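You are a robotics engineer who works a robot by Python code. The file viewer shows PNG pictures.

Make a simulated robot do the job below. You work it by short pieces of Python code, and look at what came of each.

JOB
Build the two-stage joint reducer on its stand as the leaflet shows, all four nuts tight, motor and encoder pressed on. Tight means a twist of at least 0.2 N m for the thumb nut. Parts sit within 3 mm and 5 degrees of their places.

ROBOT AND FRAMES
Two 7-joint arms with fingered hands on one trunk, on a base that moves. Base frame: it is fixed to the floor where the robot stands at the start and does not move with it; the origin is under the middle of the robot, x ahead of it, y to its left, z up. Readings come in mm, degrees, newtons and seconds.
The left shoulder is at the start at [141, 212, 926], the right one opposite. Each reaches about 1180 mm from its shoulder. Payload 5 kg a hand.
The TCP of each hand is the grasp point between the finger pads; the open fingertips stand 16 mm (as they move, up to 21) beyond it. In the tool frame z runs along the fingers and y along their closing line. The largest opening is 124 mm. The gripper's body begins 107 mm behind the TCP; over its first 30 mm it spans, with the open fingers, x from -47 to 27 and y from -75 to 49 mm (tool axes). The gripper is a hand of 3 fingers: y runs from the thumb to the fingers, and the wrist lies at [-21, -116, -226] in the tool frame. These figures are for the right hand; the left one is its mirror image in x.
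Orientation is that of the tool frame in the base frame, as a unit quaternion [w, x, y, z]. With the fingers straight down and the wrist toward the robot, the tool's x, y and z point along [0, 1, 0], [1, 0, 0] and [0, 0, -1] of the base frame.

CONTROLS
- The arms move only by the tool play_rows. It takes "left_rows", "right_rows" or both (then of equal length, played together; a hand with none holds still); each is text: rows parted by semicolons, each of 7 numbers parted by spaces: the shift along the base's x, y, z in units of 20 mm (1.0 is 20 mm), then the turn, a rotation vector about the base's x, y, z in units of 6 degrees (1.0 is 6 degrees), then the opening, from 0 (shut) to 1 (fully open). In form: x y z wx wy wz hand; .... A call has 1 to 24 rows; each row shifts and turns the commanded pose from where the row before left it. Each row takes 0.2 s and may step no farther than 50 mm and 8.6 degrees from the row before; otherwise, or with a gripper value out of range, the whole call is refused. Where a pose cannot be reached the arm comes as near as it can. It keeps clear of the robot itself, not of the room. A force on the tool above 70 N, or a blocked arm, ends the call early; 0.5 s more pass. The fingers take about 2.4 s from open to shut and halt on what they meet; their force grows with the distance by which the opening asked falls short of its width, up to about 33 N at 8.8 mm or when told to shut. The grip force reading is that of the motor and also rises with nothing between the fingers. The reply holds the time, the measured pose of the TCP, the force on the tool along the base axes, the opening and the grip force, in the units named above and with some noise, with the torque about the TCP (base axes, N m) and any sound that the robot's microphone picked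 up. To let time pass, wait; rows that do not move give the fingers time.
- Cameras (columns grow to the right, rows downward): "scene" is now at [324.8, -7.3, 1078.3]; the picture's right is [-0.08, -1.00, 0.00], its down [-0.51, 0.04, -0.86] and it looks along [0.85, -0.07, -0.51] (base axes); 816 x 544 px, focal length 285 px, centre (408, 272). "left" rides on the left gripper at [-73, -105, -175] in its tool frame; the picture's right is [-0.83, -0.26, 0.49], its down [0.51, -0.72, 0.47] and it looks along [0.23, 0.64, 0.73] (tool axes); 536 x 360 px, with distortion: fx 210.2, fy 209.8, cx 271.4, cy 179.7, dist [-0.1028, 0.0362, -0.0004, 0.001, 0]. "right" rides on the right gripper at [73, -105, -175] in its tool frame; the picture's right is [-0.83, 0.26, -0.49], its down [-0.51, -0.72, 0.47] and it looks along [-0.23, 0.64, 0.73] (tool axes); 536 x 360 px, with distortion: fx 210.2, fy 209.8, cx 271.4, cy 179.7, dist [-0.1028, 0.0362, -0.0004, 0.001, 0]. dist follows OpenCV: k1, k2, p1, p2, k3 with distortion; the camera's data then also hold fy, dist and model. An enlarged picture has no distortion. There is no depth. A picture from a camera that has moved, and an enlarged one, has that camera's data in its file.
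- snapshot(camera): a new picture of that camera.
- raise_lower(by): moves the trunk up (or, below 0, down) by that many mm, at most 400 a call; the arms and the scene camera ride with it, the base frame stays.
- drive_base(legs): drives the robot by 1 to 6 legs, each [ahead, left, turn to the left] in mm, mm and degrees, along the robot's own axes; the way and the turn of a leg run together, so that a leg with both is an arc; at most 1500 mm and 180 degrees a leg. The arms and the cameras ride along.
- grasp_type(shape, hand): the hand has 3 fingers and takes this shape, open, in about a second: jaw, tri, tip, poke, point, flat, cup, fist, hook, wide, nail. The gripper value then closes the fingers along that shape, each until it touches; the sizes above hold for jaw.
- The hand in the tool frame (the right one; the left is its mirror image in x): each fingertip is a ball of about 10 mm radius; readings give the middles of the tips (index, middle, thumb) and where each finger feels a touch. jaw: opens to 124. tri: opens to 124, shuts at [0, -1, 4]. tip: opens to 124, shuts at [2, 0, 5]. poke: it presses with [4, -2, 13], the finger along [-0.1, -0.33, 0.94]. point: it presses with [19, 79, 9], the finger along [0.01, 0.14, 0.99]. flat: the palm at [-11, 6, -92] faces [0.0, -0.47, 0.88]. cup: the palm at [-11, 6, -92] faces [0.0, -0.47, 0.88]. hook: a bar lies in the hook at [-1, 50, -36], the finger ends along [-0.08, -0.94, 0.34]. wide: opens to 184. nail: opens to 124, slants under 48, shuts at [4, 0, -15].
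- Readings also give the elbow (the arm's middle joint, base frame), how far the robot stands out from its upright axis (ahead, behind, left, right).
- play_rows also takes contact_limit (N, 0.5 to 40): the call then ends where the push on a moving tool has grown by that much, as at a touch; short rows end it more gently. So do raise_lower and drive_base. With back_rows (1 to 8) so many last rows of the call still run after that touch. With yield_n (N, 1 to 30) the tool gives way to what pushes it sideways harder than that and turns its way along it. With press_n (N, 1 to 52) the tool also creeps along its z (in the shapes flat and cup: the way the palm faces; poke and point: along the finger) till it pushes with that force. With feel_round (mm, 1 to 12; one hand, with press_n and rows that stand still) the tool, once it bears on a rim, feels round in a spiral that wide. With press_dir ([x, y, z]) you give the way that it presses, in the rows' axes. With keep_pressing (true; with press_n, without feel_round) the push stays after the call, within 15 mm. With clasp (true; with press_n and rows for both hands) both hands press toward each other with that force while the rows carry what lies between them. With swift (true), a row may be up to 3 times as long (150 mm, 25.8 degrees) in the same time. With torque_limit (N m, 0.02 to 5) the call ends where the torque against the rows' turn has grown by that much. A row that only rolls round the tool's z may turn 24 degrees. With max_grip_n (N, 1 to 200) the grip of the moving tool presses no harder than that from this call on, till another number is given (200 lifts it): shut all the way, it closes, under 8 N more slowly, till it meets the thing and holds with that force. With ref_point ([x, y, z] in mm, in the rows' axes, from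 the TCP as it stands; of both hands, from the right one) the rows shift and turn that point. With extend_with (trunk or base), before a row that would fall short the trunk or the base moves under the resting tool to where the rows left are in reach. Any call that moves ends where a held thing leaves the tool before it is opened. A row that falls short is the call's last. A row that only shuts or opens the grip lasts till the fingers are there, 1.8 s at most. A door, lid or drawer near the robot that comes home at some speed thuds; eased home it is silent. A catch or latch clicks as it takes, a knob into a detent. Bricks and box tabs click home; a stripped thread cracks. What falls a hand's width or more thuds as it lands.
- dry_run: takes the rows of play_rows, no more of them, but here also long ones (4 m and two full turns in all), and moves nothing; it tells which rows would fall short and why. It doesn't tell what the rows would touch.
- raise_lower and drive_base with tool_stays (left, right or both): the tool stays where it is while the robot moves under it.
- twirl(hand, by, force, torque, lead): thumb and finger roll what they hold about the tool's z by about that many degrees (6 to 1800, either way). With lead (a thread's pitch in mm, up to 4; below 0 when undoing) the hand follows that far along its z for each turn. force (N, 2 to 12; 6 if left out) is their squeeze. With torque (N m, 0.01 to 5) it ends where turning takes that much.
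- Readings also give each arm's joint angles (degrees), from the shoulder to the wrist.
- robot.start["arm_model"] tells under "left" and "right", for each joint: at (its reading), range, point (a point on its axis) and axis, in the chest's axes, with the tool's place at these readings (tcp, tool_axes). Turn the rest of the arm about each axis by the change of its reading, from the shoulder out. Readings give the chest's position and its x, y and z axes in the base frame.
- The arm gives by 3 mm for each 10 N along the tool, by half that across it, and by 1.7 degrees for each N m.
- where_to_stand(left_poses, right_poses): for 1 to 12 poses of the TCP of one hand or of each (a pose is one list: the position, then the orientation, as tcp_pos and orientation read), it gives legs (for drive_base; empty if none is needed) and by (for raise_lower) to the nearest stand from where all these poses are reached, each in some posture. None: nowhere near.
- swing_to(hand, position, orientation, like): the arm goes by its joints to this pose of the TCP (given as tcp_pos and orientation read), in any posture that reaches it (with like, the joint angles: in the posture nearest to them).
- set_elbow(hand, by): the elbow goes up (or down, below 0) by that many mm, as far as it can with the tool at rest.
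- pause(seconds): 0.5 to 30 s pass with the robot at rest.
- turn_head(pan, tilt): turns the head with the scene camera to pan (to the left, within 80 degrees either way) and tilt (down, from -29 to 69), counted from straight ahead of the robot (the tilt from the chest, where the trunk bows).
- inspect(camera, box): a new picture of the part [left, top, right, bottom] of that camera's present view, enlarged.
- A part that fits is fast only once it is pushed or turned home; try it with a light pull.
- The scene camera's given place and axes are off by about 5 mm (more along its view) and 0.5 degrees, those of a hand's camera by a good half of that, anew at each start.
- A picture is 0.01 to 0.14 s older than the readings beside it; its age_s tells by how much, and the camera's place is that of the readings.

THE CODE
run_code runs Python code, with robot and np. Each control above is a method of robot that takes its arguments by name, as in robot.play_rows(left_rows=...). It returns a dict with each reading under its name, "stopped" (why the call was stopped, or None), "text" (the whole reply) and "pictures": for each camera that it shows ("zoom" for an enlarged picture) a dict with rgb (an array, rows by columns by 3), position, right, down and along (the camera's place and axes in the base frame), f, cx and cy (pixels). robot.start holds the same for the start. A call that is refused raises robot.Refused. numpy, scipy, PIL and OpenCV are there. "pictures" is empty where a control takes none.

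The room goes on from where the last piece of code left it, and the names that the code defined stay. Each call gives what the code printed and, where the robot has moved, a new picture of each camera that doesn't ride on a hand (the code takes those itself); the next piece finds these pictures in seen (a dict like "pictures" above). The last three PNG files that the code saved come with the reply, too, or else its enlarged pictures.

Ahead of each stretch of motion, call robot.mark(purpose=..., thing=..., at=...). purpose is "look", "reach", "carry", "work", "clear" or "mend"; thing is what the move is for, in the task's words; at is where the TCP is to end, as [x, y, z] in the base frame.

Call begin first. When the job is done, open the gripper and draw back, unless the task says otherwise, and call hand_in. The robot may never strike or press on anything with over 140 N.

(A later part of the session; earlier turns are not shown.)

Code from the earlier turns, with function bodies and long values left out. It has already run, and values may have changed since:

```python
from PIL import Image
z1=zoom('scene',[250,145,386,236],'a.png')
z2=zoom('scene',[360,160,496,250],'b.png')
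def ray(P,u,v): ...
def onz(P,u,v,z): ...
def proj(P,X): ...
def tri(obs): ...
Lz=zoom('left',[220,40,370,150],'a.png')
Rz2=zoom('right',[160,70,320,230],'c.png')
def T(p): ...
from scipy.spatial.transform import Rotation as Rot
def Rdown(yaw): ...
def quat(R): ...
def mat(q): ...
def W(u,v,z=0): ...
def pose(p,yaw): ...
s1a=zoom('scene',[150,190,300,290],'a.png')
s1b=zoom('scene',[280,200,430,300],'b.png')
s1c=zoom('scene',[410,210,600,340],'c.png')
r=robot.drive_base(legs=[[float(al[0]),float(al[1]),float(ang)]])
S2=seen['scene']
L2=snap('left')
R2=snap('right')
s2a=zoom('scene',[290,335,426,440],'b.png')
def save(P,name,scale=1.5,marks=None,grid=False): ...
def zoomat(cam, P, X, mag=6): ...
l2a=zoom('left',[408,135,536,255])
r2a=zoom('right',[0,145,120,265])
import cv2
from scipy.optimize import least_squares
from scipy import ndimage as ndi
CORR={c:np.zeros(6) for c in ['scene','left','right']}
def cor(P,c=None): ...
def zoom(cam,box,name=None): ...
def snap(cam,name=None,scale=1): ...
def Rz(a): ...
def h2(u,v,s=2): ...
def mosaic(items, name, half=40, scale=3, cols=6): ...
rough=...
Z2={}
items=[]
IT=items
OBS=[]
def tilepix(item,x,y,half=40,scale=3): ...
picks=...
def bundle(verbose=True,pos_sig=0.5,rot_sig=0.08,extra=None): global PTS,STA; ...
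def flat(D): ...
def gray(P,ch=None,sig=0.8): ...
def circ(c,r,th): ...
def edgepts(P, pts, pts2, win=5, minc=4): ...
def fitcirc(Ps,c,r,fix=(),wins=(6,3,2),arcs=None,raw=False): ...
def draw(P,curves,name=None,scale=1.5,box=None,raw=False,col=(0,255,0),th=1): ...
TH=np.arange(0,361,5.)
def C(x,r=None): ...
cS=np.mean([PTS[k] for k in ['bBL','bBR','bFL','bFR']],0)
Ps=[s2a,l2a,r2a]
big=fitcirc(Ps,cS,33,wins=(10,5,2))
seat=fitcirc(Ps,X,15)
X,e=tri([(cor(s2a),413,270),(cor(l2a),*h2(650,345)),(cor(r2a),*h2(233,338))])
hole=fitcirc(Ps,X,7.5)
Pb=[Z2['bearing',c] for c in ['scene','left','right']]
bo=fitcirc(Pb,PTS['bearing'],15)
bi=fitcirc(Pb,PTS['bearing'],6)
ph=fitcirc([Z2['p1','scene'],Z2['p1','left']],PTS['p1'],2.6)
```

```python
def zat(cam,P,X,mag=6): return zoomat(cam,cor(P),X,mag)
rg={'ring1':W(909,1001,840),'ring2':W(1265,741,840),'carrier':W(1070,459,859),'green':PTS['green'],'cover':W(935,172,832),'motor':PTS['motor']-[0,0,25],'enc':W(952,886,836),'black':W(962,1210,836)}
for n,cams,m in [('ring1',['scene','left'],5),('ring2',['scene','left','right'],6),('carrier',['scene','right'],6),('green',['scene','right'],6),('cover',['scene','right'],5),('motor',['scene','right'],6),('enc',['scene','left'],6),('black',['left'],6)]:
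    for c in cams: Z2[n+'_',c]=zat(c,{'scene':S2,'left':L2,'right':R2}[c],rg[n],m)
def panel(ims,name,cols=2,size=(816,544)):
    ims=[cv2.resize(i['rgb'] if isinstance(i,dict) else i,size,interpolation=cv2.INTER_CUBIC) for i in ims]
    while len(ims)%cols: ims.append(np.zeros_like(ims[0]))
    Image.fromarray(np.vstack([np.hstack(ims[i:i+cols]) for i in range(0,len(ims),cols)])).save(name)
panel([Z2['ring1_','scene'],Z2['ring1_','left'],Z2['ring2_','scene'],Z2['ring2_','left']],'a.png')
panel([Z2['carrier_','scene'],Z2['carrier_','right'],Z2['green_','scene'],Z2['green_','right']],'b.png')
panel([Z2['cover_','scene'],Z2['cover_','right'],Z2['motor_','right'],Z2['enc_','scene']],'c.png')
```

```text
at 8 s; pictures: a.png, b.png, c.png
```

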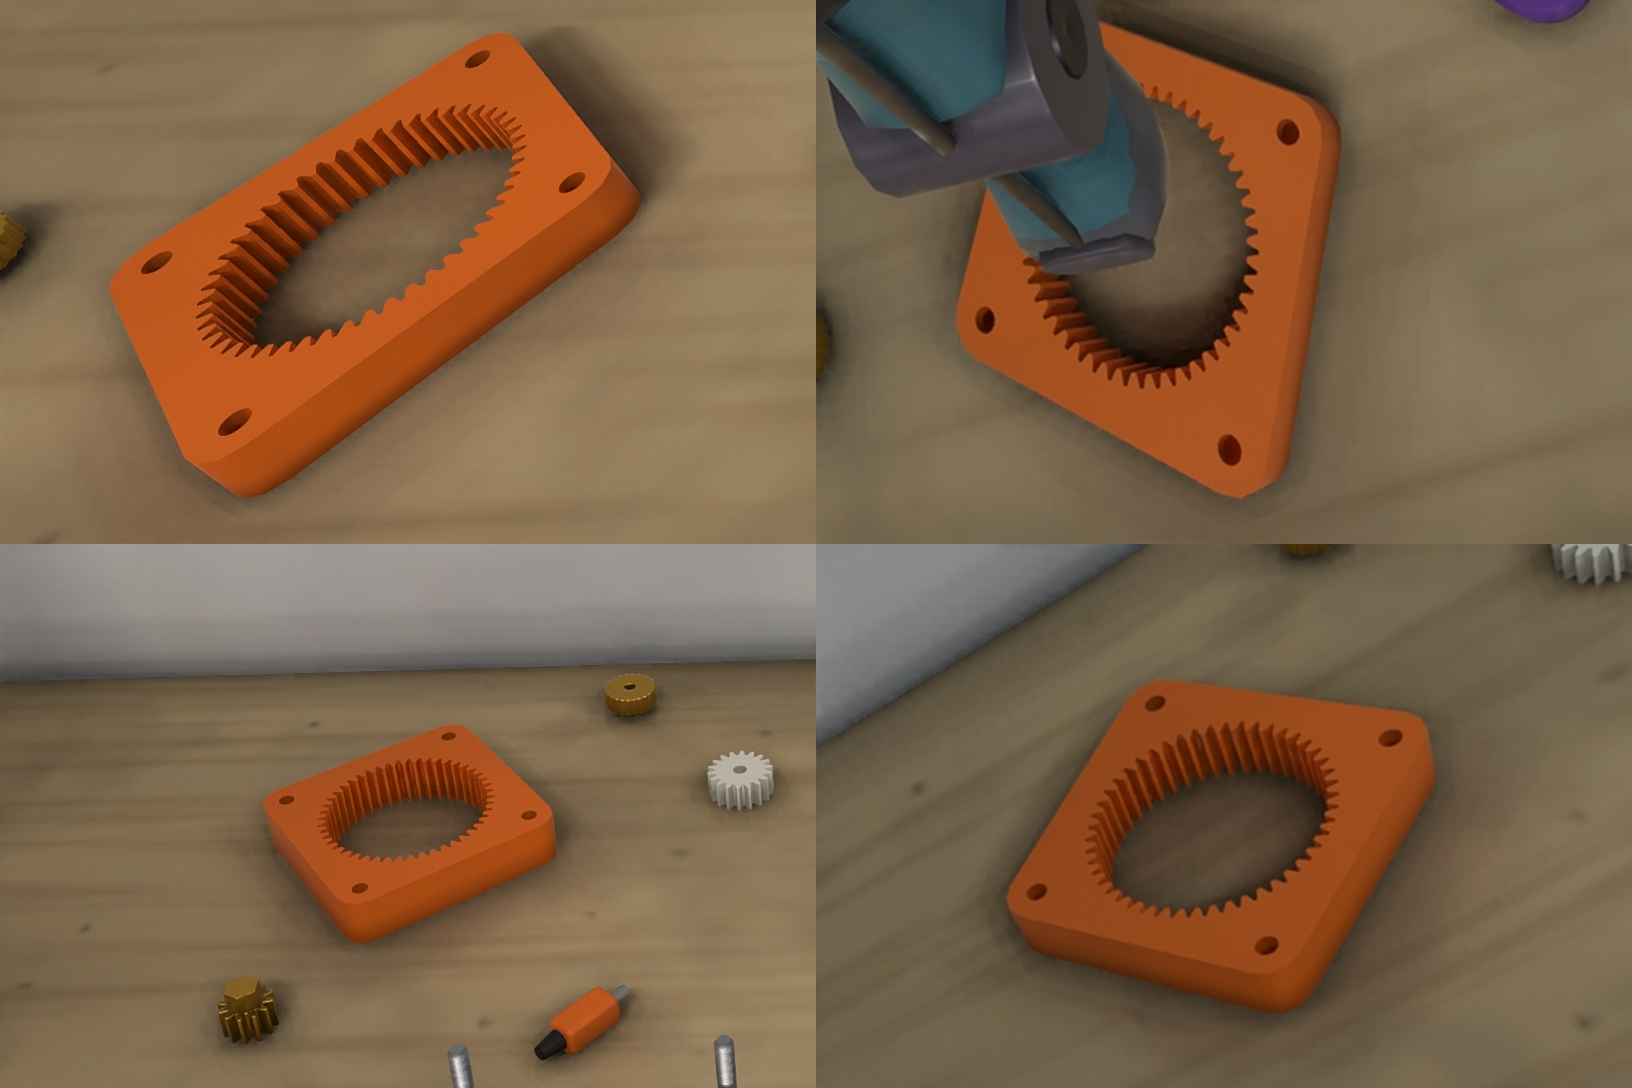

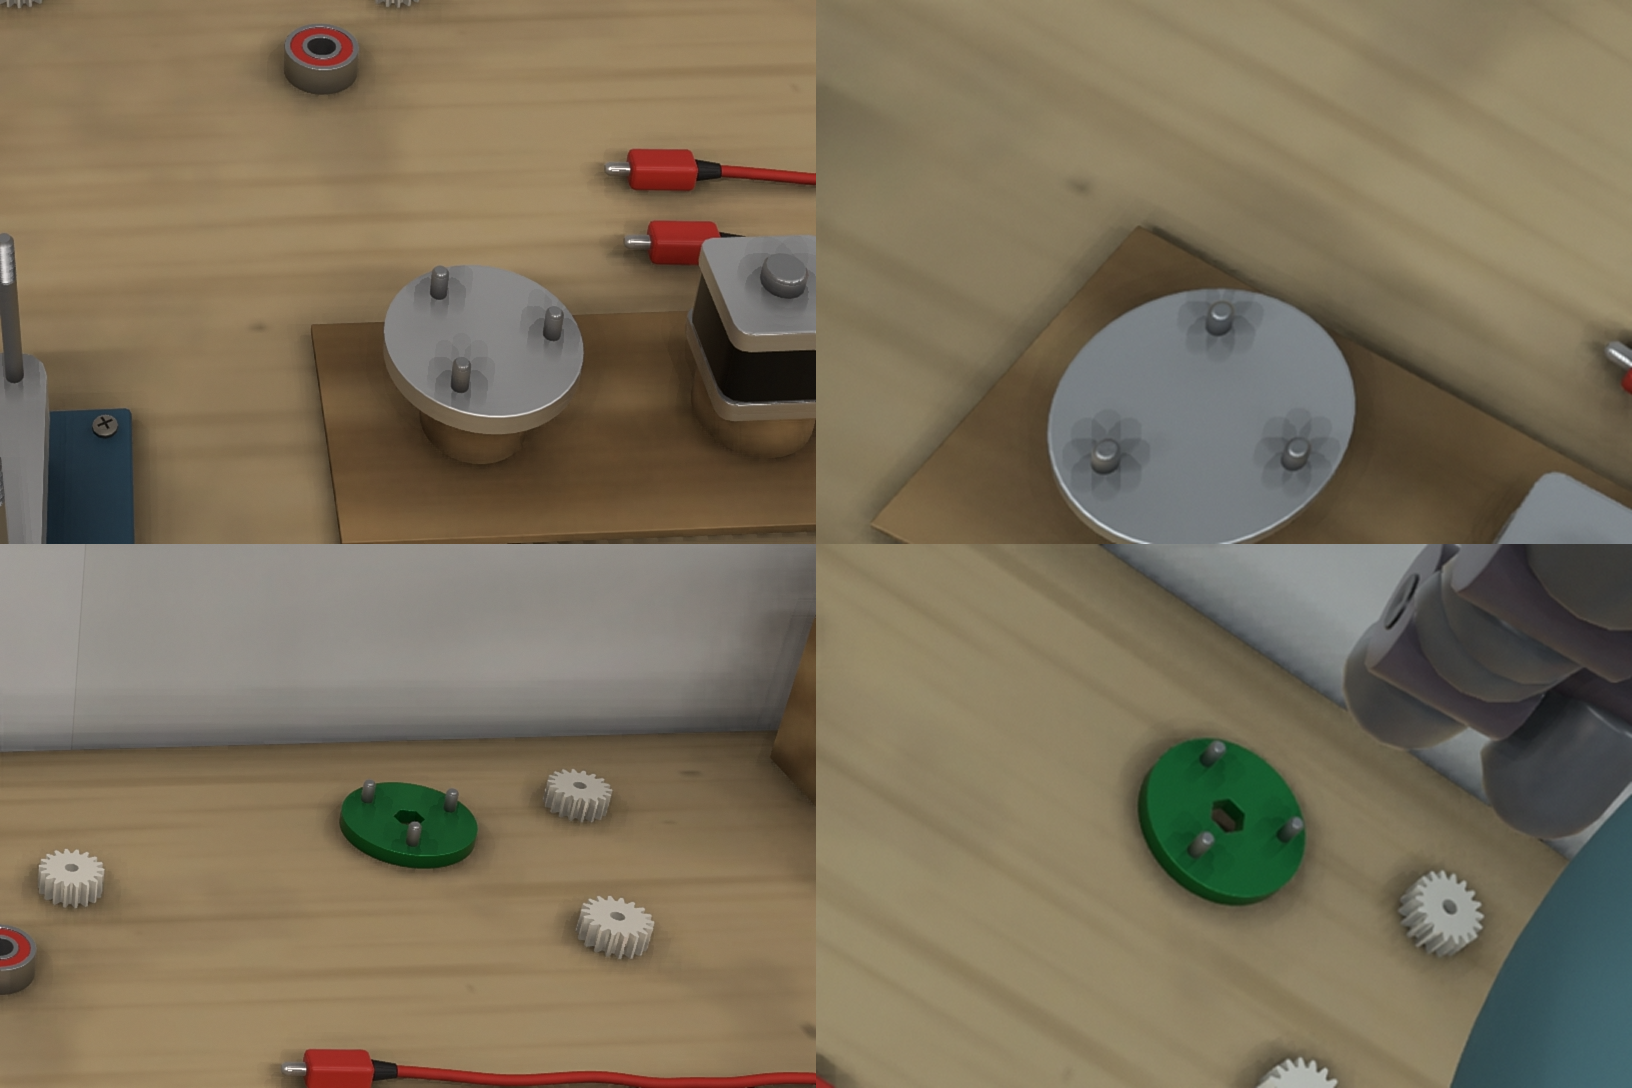

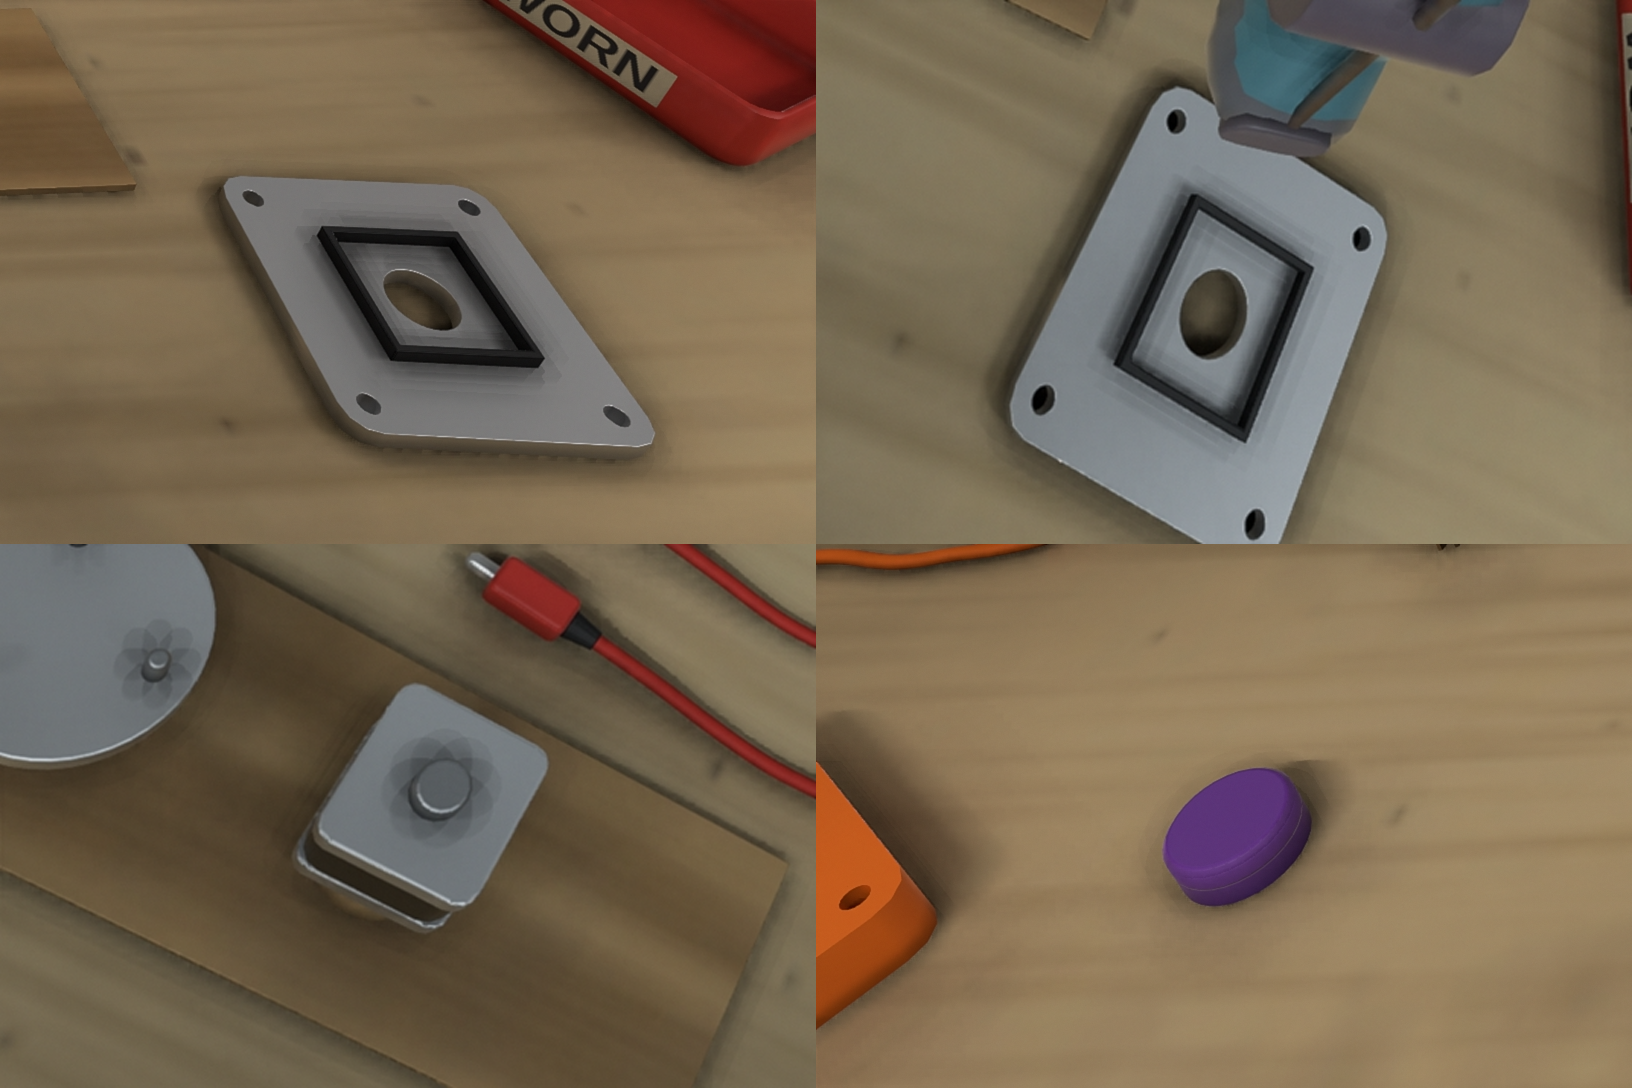

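```python
def pp(P,x,y,size=(816,544)):
    h,w=P['rgb'].shape[:2]
    return cor(P),((x%size[0])+.5)*w/size[0]-.5,((y%size[1])+.5)*h/size[1]-.5
def holes(n,cams,pts,r0):
    out=[]
    for q in pts:
        Ps=[Z2[n,c] for c in cams]
        X,e=tri([pp(P,*a) for P,a in zip(Ps,q)])
        x,m,k=fitcirc(Ps,X,r0,wins=(3,2)); out.append(x); print(n,X,e,x,m)
    return np.array(out)
r2h=holes('ring2_',['scene','left'],[[(286,800),(1036,891)],[(448,736),(1155,703)],[(529,815),(1390,738)],[(360,888),(1267,945)]],3.2)
r1h=holes('ring1_',['scene','left'],[[(156,262),(985,319)],[(572,182),(1288,131)],[(234,421),(1229,450)]],3.2)
cvh=holes('cover_',['scene','right'],[[(253,198),(1176,121)],[(469,207),(1361,238)],[(616,416),(1254,524)],[(368,404),(1043,399)]],3.2)
for q in [[(440,271),(1221,312)],[(555,312),(1298,447)],[(461,363),(1107,449)]]:
    print('carrier pin',*tri([pp(Z2['carrier_',c],*a) for c,a in zip(['scene','right'],q)]))
for q in [[(369,783),(1217,747)],[(452,792),(1296,823)],[(415,826),(1206,838)]]:
    print('green pin',*tri([pp(Z2['green_',c],*a) for c,a in zip(['scene','right'],q)]))
X,e=tri([pp(Z2['carrier_','scene'],483,341),pp(Z2['carrier_','right'],1202,417)])
car=fitcirc([Z2['carrier_','scene'],Z2['carrier_','right']],X,32,wins=(8,4,2)); print('carrier',X,car)
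gr=fitcirc([Z2['green_','scene'],Z2['green_','right']],PTS['green'],31,wins=(5,2)); print('green',gr)
en=fitcirc([Z2['enc_','scene'],Z2['enc_','left']],onz(*pp(Z2['enc_','scene'],1227,823),836),15,wins=(8,4,2)); print('enc',en)
for q in [[(321,227),(1192,193)],[(461,231),(1313,267)],[(545,359),(1247,441)],[(392,353),(1116,363)]]:
    print('frame',*tri([pp(Z2['cover_',c],*a) for c,a in zip(['scene','right'],q)]))
print('wall',[T(onz(*pp(Z2['ring2_','scene'],x,y),823)) for x,y in [(5,681),(810,660)]])
for q in [(3,3)]:
    for n,a in [('BL',[(s2a,290,35),(l2a,*h2(440,190)),(r2a,*h2(133,52))]),('BR',[(s2a,520,27),(l2a,*h2(759,45)),(r2a,*h2(428,206))])]:
        print(n,*tri([(cor(P),u,v) for P,u,v in a]))
def topview(P,c,half=20,res=10,raw=False):
    # picture of the horizontal plane through c; up is +x, left is +y
    Q=P if raw else cor(P); n=int(2*half*res)+1; g=(np.arange(n)-(n-1)/2)/res
    Y,X=np.meshgrid(-g,-g)
    p=proj(Q,np.stack([c[0]+X.ravel(),c[1]+Y.ravel(),np.full(X.size,c[2])],1)).reshape(n,n,2).astype(np.float32)
    return cv2.remap(P['rgb'],p[...,0],p[...,1],cv2.INTER_CUBIC)
Image.fromarray(np.hstack([topview(Z2['p1','scene'],[*PTS['p1'][:2],834.2]),topview(Z2['brass','left'],PTS['brass']),topview(Z2['brass','left'],PTS['brass']-[0,0,8]),topview(Z2['green_','right'],PTS['green'])])).save('a.png')
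Image.fromarray(np.hstack([topview(Z2['ring2_','left'],r2h.mean(0),65,6),topview(Z2['ring1_','scene'],(r1h[0]+r1h[1])/2,65,6)])).save('b.png')
```

```text
ring2_ [1472.97  302.37  843.66] [0.12, 0.12] [1472.69  302.4   843.9     3.2 ] 0.02
ring2_ [1491.27  227.08  844.21] [0.08, 0.08] [1491.57  227.01  844.01    3.15] 0.03
ring2_ [1416.35  207.74  843.57] [0.19, 0.19] [1416.16  207.87  843.91    3.22] 0.06
ring2_ [1397.09  283.05  843.75] [0.08, 0.08] [1397.06  283.25  843.98    3.22] 0.03
ring1_ [1232.43  690.1   844.02] [0.17, 0.17] [1232.47  690.27  843.9     3.25] 0.04
ring1_ [1209.28  582.47  843.92] [0.07, 0.07] [1209.34  582.65  843.87    3.26] 0.03
ring1_ [1167.07  647.99  844.14] [0.04, 0.04] [1167.13  648.1   843.8     3.27] 0.03
cover_ [ 981.07 -142.94  829.64] [0.06, 0.06] [ 981.09 -143.02  829.53    3.36] 0.05
cover_ [ 944.84 -211.9   829.8 ] [0.18, 0.18] [ 944.77 -212.04  829.56    3.35] 0.04
cover_ [ 875.72 -175.54  829.59] [0.08, 0.08] [ 875.65 -175.82  829.44    3.42] 0.07
cover_ [ 912.04 -106.81  829.04] [0.04, 0.04] [ 911.98 -106.73  829.36    3.41] 0.05
carrier pin [1144.79   58.99  875.89] [0.18, 0.18]
carrier pin [1114.2    34.96  875.77] [0.09, 0.09]
carrier pin [1109.24   73.61  875.36] [0.07, 0.07]
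green pin [1342.11 -211.8   839.8 ] [0.03, 0.03]
green pin [1319.39 -243.84  839.07] [0.02, 0.02]
green pin [1303.76 -207.7   839.29] [0.17, 0.17]
carrier [1121.7    56.66  865.12] (array([1122.68,   55.88,  865.37,   32.06]), 0.03, 167)
green (array([1321.55, -221.13,  829.21,   31.85]), 0.07, 176)
enc (array([1195.83,  497.64,  839.44,   15.6 ]), 0.22, 137)
frame [ 960.53 -147.87  835.85] [0.59, 0.59]
frame [ 938.12 -191.1   836.66] [0.66, 0.66]
frame [ 896.25 -170.41  834.17] [0.11, 0.11]
frame [ 919.04 -126.98  833.44] [0.07, 0.07]
wall [array([1420.27,  974.6 ,  823.  ]), array([1405.68,  561.09,  823.  ])]
BL [1194.06  274.19  932.44] [0.34, 0.51, 0.2]
BR [1164.29  201.97  932.61] [0.45, 0.84, 0.44]
at 8 s; pictures: a.png, b.png
```

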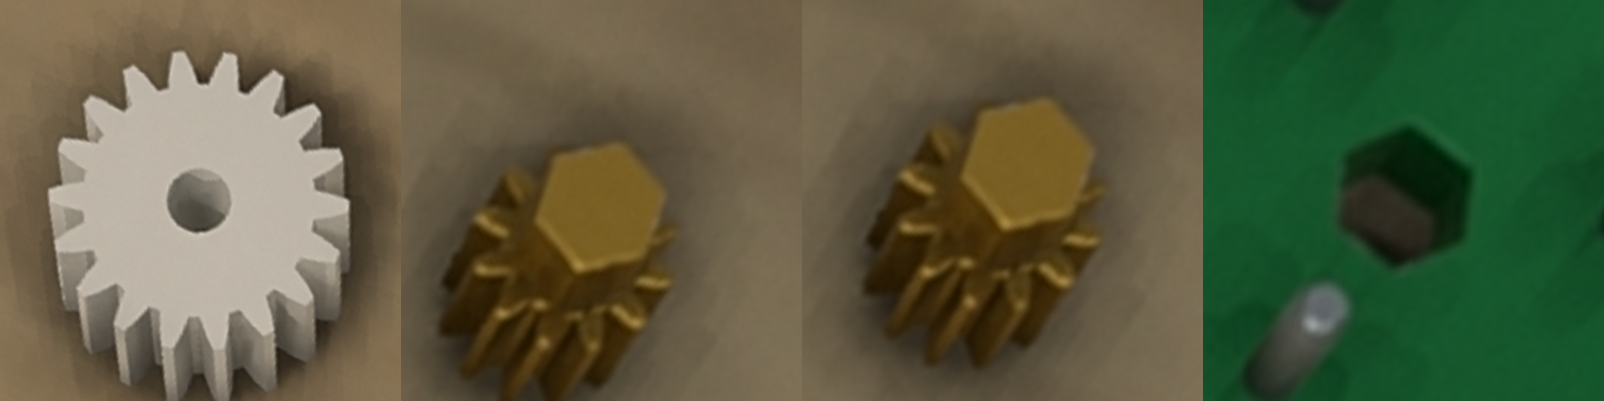

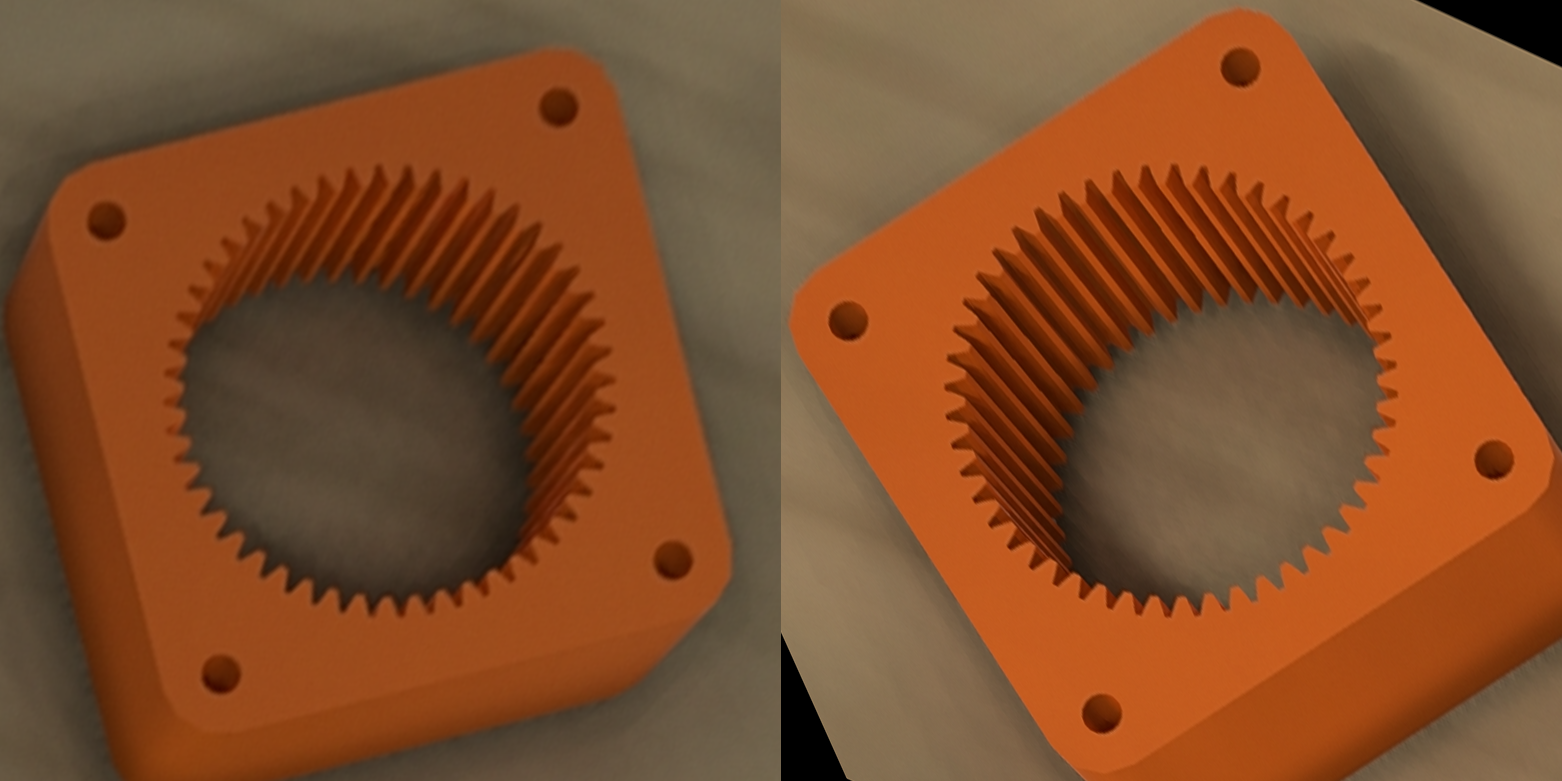

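```python
ST=dict(r)  # last readings
def upd(r):
    global ST
    if 'left_tcp_pos' in r: ST=dict(r)
    return r
def cur(h): return np.array(ST[h+'_tcp_pos'],float), mat(ST[h+'_orientation'])
def yawof(R):
    y=R[:,1]; return np.degrees(np.arctan2(y[1],y[0]))
def rowtext(rows): return '; '.join(' '.join('%.4f'%v for v in row) for row in rows)
def one(h,p,R,g):
    p0,R0_=cur(h); return [*((np.array(p)-p0)/20),*(np.degrees(Rot.from_matrix(R@R0_.T).as_rotvec())/6),g]
def show(r,h):
    p,R=np.array(r[h+'_tcp_pos']),mat(r[h+'_orientation'])
    print('t',r['time_s'],'stop:',r['stopped'],'| pos',p,'yaw %.1f'%yawof(R),'z',np.round(R[:,2],3).tolist(),'F',r[h+'_ft_force'],'T',r[h+'_ft_torque'],'w',r[h+'_grip_width'],'gf',r[h+'_finger_force'])
    print('   tips',r[h+'_fingertips'],'joints',r[h+'_joint angles'])
    known=('time_s','left_tcp_pos','left_orientation','left_ft_','left_grip_width','left_finger_force','left_shape','left_fingertips','left_joint','left_elbow','right_tcp_pos','right_orientation','right_ft_','right_grip_width','right_finger_force','right_shape','right_fingertips','right_joint','right_elbow','trunk travel','robot x','stands out','chest ','head pan')
    for l in r['text'].split('\n'):
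        if not l.startswith(known): print('   >',l)
for h in ['left','right']:
    for yaw in [-140,-110,-80,-50,-20,10,40,70,100]:
        p0,R0_=cur(h)
        row=[*((np.array([1143,253,900])-p0)/20),0,0,(yaw-yawof(R0_))/6,1]
        try:
            d=robot.dry_run(**{h+'_rows':rowtext([row])}); print(h,yaw,d['text'][:300])
        except robot.Refused as e: print(h,yaw,'refused',e)
```

```text
left -140 every row is in reach
left fingertips at the last pose, as now bent (base frame): [[1082.0, 213.0, 898.0], [1098.0, 194.0, 897.0], [1197.0, 299.0, 900.0]]
left -110 every row is in reach
left fingertips at the last pose, as now bent (base frame): [[1109.0, 188.0, 898.0], [1133.0, 180.0, 897.0], [1166.0, 320.0, 900.0]]
left -80 every row is in reach
left fingertips at the last pose, as now bent (base frame): [[1145.0, 181.0, 898.0], [1170.0, 185.0, 897.0], [1129.0, 323.0, 900.0]]
left -50 every row is in reach
left fingertips at the last pose, as now bent (base frame): [[1180.0, 192.0, 898.0], [1200.0, 208.0, 897.0], [1095.0, 307.0, 900.0]]
left -20 every row is in reach
left fingertips at the last pose, as now bent (base frame): [[1205.0, 219.0, 898.0], [1214.0, 243.0, 897.0], [1074.0, 277.0, 900.0]]
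left 10 every row is in reach
left fingertips at the last pose, as now bent (base frame): [[1213.0, 256.0, 898.0], [1209.0, 280.0, 897.0], [1071.0, 240.0, 900.0]]
left 40 every row is in reach
left fingertips at the last pose, as now bent (base frame): [[1202.0, 291.0, 898.0], [1186.0, 310.0, 897.0], [1087.0, 206.0, 900.0]]
left 70 every row is in reach
left fingertips at the last pose, as now bent (base frame): [[1174.0, 316.0, 898.0], [1151.0, 324.0, 897.0], [1117.0, 184.0, 900.0]]
left 100 left hand would fall short: row 1 (row 1: joint 1, 7 at its end (1 is at the shoulder); short by 42.0 mm and 15.0 degrees; another posture of the arm reaches the last pose; with extend_with the robot looks for a place from which the rows are in reach)
left fingertips at the last pose, as now bent (b
right -140 right hand would fall short: row 1 (row 1: joint 1, 7 at its end (1 is at the shoulder); short by 20.0 mm and 6.0 degrees; another posture of the arm reaches the last pose; with extend_with the robot looks for a place from which the rows are in reach)
right fingertips at the last pose, as now bent (
right -110 every row is in reach
right fingertips at the last pose, as now bent (base frame): [[1127.0, 183.0, 896.0], [1103.0, 191.0, 895.0], [1167.0, 321.0, 898.0]]
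right -80 every row is in reach
right fingertips at the last pose, as now bent (base frame): [[1164.0, 185.0, 896.0], [1140.0, 179.0, 895.0], [1130.0, 324.0, 898.0]]
right -50 every row is in reach
right fingertips at the last pose, as now bent (base frame): [[1195.0, 204.0, 896.0], [1177.0, 187.0, 895.0], [1096.0, 308.0, 898.0]]
right -20 every row is in reach
right fingertips at the last pose, as now bent (base frame): [[1213.0, 237.0, 896.0], [1205.0, 213.0, 895.0], [1075.0, 277.0, 898.0]]
right 10 every row is in reach
right fingertips at the last pose, as now bent (base frame): [[1211.0, 274.0, 896.0], [1216.0, 250.0, 895.0], [1072.0, 240.0, 898.0]]
right 40 every row is in reach
right fingertips at the last pose, as now bent (base frame): [[1191.0, 305.0, 896.0], [1208.0, 287.0, 895.0], [1088.0, 207.0, 898.0]]
right 70 every row is in reach
right fingertips at the last pose, as now bent (base frame): [[1159.0, 323.0, 896.0], [1182.0, 315.0, 895.0], [1118.0, 185.0, 898.0]]
right 100 every row is in reach
right fingertips at the last pose, as now bent (base frame): [[1122.0, 321.0, 896.0], [1146.0, 327.0, 895.0], [1155.0, 182.0, 898.0]]
at 8 s; pictures: scene
```

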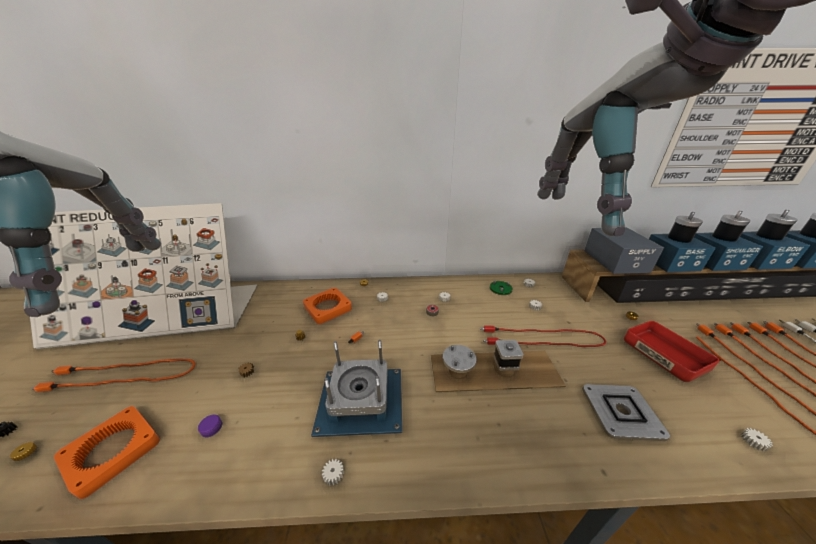

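```python
from scipy.interpolate import CubicSpline, PchipInterpolator
from scipy.spatial.transform import Slerp
G={'left':1.0,'right':1.0}
def plan(h,wps,g=None,vmax=42,wmax=8.0,start=None,n=None,gspan=(0,1),rspan=(0,1)):
    # wps: list of (pos,R or None); smooth path from the present pose; returns rows
    p0,R0_=cur(h) if start is None else start
    P=[p0]+[np.array(w[0],float) for w in wps]; Rend=wps[-1][1] if wps[-1][1] is not None else R0_
    d=np.r_[0,np.cumsum([max(np.linalg.norm(P[i+1]-P[i]),1e-3) for i in range(len(P)-1)])]; s=d/d[-1]
    sp=PchipInterpolator(s,np.array(P)) if len(P)>2 else (lambda t:P[0]+np.outer(t,P[1]-P[0]))
    rv=Rot.from_matrix(Rend@R0_.T).as_rotvec()
    if len(wps[-1])>2:  # explicit way round about z
        tot=np.radians(wps[-1][2]); rest=Rot.from_matrix(Rend@(Rz(wps[-1][2])@R0_).T).as_rotvec()
        Rf=lambda t:Rot.from_rotvec(rest*t).as_matrix()@Rz(wps[-1][2]*t)@R0_
    else: Rf=lambda t:Rot.from_rotvec(rv*t).as_matrix()@R0_
    g0=G[h]; g1=g0 if g is None else g
    def ease(t):
        a=.25; v=1/(1-a)
        return np.where(t<a,v*t*t/(2*a),np.where(t>1-a,1-v*(1-t)**2/(2*a),v*(t-a/2)))
    for N in ([n] if n else range(1,200)):
        t=ease(np.arange(N+1)/N); X=sp(t); Rs=[Rf(float(np.clip((x-rspan[0])/(rspan[1]-rspan[0]),0,1))) for x in t]
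        dp=np.diff(X,axis=0); dr=np.array([np.degrees(Rot.from_matrix(Rs[i+1]@Rs[i].T).as_rotvec()) for i in range(N)])
        if np.linalg.norm(dp,axis=1).max()<=vmax and np.linalg.norm(dr,axis=1).max()<=wmax: break
    gs=g0+(g1-g0)*np.clip((np.arange(1,N+1)/N-gspan[0])/(gspan[1]-gspan[0]),0,1)
    return np.c_[dp/20,dr/6,gs]
def play(h,rows,quiet=False,**kw):
    rows=np.atleast_2d(rows); k=int(np.ceil(len(rows)/24)); 
    for ch in np.array_split(rows,k):
        r=upd(robot.play_rows(**{h+'_rows':rowtext(ch)},**kw)); G[h]=float(ch[-1][6])
        if r['stopped']: break
    if not quiet or r['stopped']: show(r,h)
    return r
def play2(lr,rr,quiet=False,**kw):
    n=max(len(lr),len(rr))
    pad=lambda a:np.vstack([a]+[[0,0,0,0,0,0,a[-1][6]]]*(n-len(a)))
    lr,rr=pad(np.array(lr)),pad(np.array(rr))
    for idx in np.array_split(np.arange(n),int(np.ceil(n/24))):
        r=upd(robot.play_rows(left_rows=rowtext(lr[idx]),right_rows=rowtext(rr[idx]),**kw)); G['left']=float(lr[idx][-1][6]); G['right']=float(rr[idx][-1][6])
        if r['stopped']: break
    if not quiet or r['stopped']: show(r,'left'); show(r,'right')
    return r
def dry(h,rows):
    rows=np.atleast_2d(rows)
    if len(rows)>24:
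        k=int(np.ceil(len(rows)/24)); out=[]
        for i in range(0,len(rows),k):
            c=rows[i:i+k]; R=Rot.identity()
            for x in c: R=Rot.from_rotvec(np.radians(x[3:6]*6))*R
            out.append([*c[:,:3].sum(0),*(np.degrees(R.as_rotvec())/6),c[-1][6]])
        rows=out
    t=robot.dry_run(**{h+'_rows':rowtext(rows)})['text'].split('\n')[0]
    if 'every row' not in t: print('DRY',t)
    return 'every row' in t
def mark(purpose,thing,at): robot.mark(purpose=purpose,thing=thing,at=[round(float(v),1) for v in at])
HT=823.3; cS=np.array([1142.97,252.9,873.9]); YS=-22.2
pb=np.array([1310.58,11.5,835.8])
mark('reach','bearing',[pb[0],pb[1],HT+70])
r=upd(robot.grasp_type(shape='nail',hand='right')); show(r,'right')
rows=plan('right',[([pb[0]-30,pb[1]-10,1000],None),([pb[0],pb[1],HT+70],Rdown(YS+90))],g=43/124)
print(len(rows))
if dry('right',rows): r=play('right',rows)
```

```text
t 9.1 stop: None | pos [1054.9  -58.8 1170. ] yaw -20.0 z [0.0, 0.0, -1.0] F [-0.3, -0.7, 0.2] T [0.01, 0.01, -0.01] w 116.2 gf 0.1
   tips [[-0.3, 71.2, 2.1], [-12.9, -4.1, -55.1], [-0.1, -71.4, 2.4]] joints [136.9, 65.0, -67.2, 123.9, 82.2, -96.2, 56.5]
15
t 12.8 stop: None | pos [1312.2   10.   893.6] yaw 67.7 z [0.004, 0.001, -1.0] F [-0.2, -0.4, 0.5] T [-0.03, 0.01, -0.01] w 45.6 gf 9.9
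   tips [[3.8, 30.0, -15.2], [-13.1, -4.6, -56.6], [3.3, -34.0, -14.8]] joints [110.1, 36.2, -68.8, 77.2, 104.6, -75.8, -51.1]
   > right joints allow a turn about the tool's z of: [230.0, -120.0]
at 13 s; pictures: scene
```

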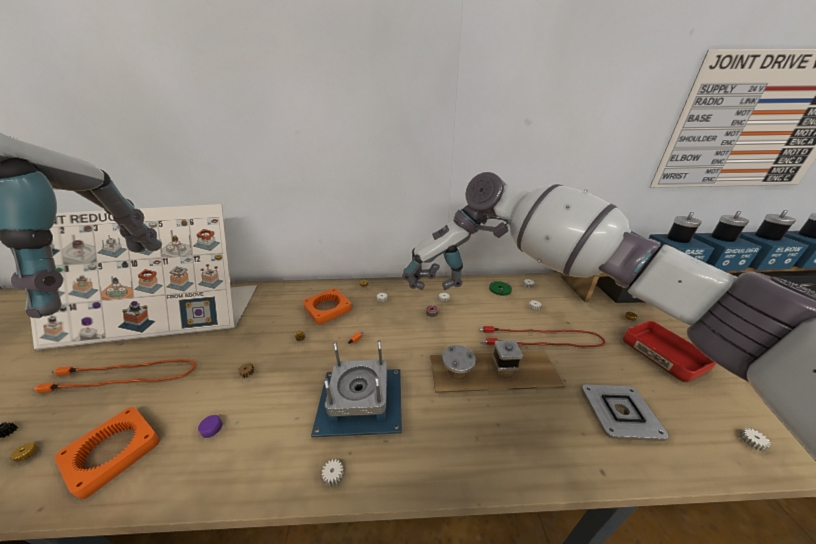

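```python
def views(X,cams=('scene','left','right'),mag=6):
    out={}
    for c in cams:
        P=snap(c); out[c+'0']=P
        m=mag[c] if isinstance(mag,dict) else mag
        out[c]=zat(c,P,X,m)
    return out
V=views([pb[0],pb[1],885],mag={'scene':6,'left':4,'right':3})
V2=views(pb,cams=('right',),mag=6)
def tipsw(h):
    p,R=cur(h); return np.array([p+R@np.array(t) for t in ST[h+'_fingertips']])
def ball(P,c,r=10):
    Q=cor(P); d=c-Q['position']; d/=np.linalg.norm(d); a=np.cross(d,[0,0,1.]); a/=np.linalg.norm(a); b=np.cross(d,a)
    t=np.radians(TH); return c+r*(np.outer(np.cos(t),a)+np.outer(np.sin(t),b))
tw=tipsw('right')
draw(V['scene'],[ball(V['scene'],t) for t in tw]+[circ(pb,16,TH)],'a.png',1.7)
panel([V['right0'],draw(V['right'],[ball(V['right'],t) for t in tw]+[circ(pb,16,TH)]),draw(V['left'],[ball(V['left'],t) for t in tw]),draw(V2['right'],[circ(pb,16,TH)])],'b.png')
```

```text
at 13 s; pictures: a.png, b.png
```

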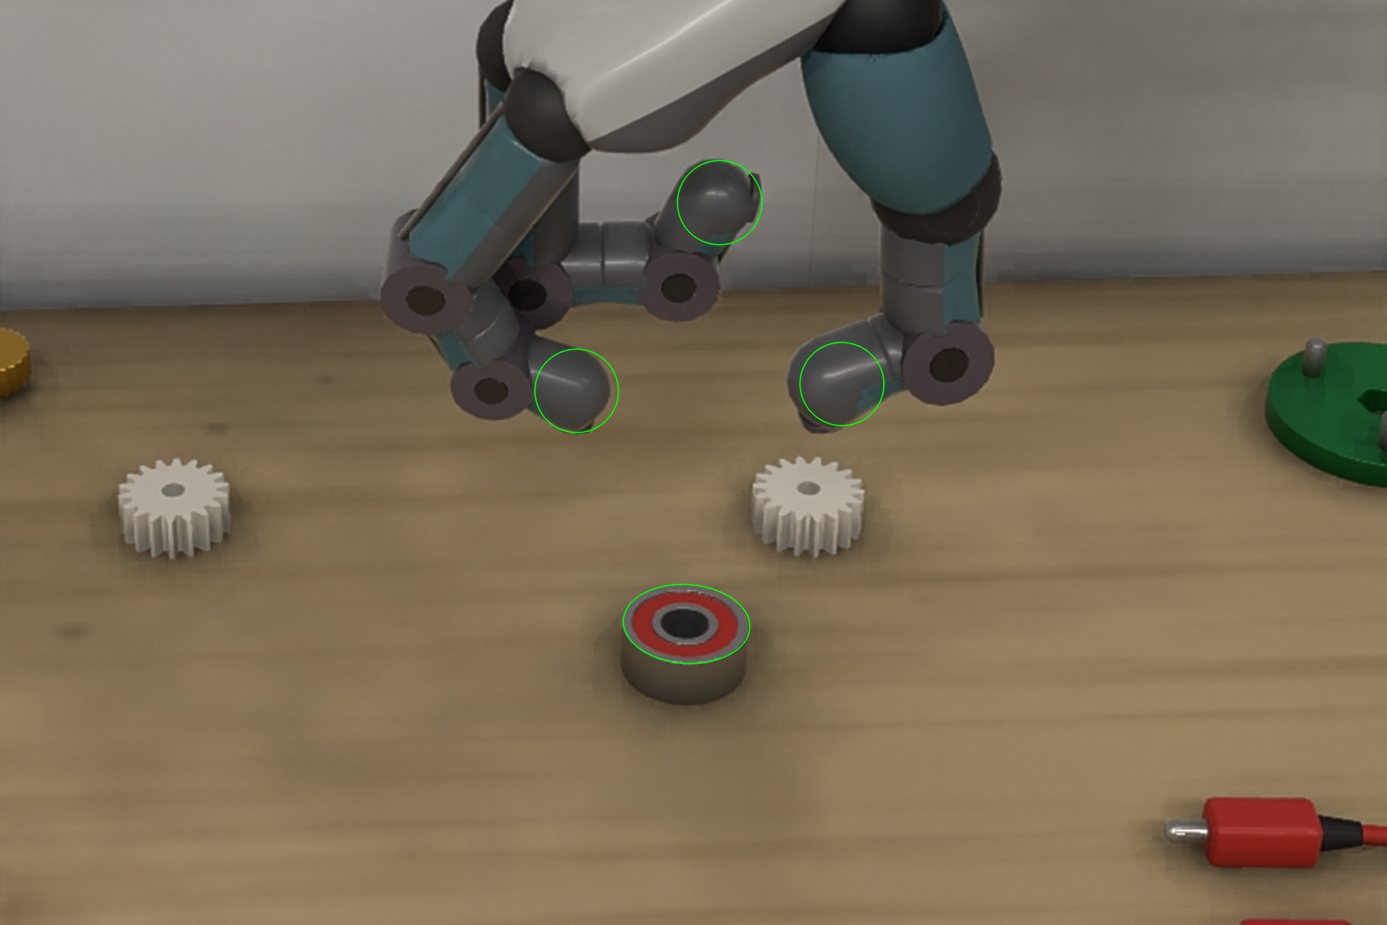

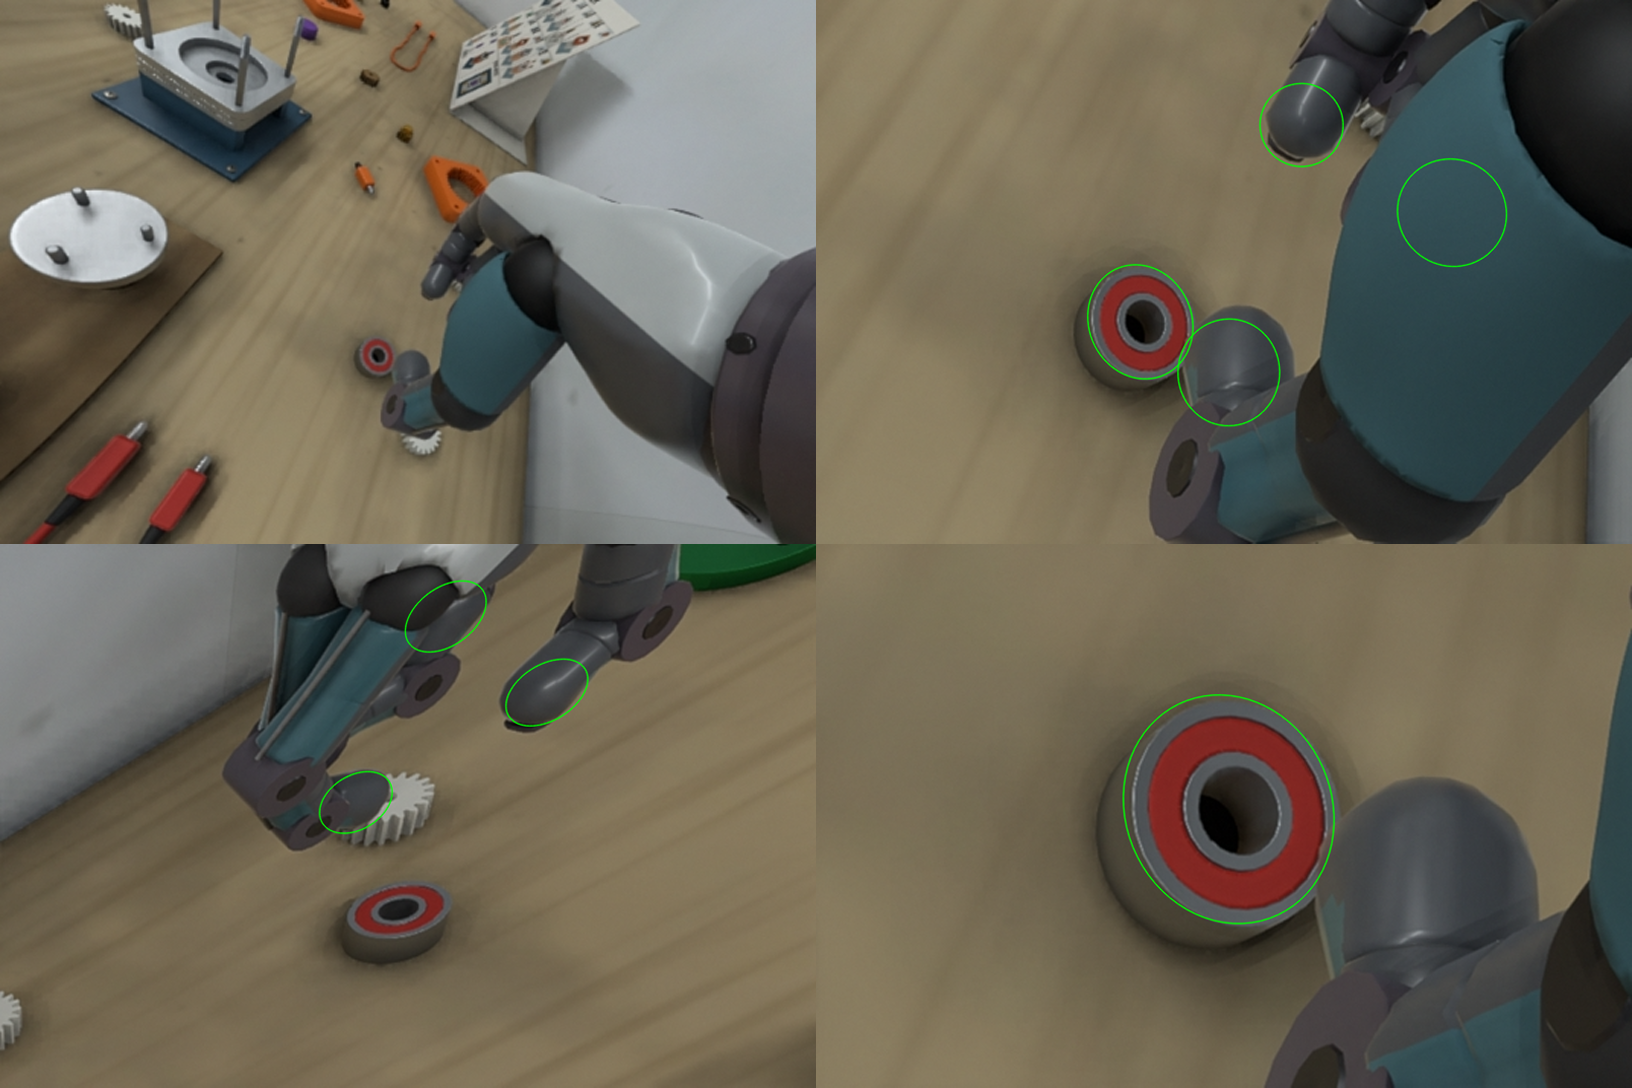

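```python
def lmcrops(cam,names,P0=None,name='a.png'):
    P0=P0 or snap(cam); items=[]; h,w=P0['rgb'].shape[:2]
    for n in names:
        Q=cor(P0); X=PTS[n]
        if (X-Q['position'])@Q['along']<20: continue
        u,v=proj(Q,X)
        if not(5<u<w-5 and 5<v<h-5): continue
        z=zat(cam,P0,X,6); items.append((n+' '+cam,z,proj(cor(z),X)))
    if name: mosaic(items,name)
    return items
IT=lmcrops('right',['sBR','sFR','sBL','p1','bearing','brass','worn','p3','nutL'])
mark('reach','bearing',[pb[0],pb[1],HT+50])
r=upd(robot.grasp_type(shape='tip',hand='right')); G['right']=1.0
rows=plan('right',[([pb[0],pb[1],HT+50],Rdown(YS+90))],g=44/124,n=8)
r=play('right',rows)
V=views([pb[0],pb[1],865],cams=('scene',))
tw=tipsw('right')
draw(V['scene'],[ball(V['scene'],t,9.2) for t in tw]+[circ(pb,16,TH)],'b.png',1.7)
```

```text
t 16.4 stop: None | pos [1308.8   13.1  873.5] yaw 67.7 z [0.002, 0.002, -1.0] F [-0.5, -1.3, 0.3] T [-0.03, 0.0, 0.01] w 44.8 gf 0.0
   tips [[1.0, 32.8, 4.6], [-13.1, -4.6, -56.6], [-0.3, -32.5, 4.3]] joints [108.6, 36.2, -68.8, 77.5, 103.8, -74.8, -51.4]
   > right joints allow a turn about the tool's z of: [210.0, -120.0]
at 16 s; pictures: scene, a.png, b.png
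```

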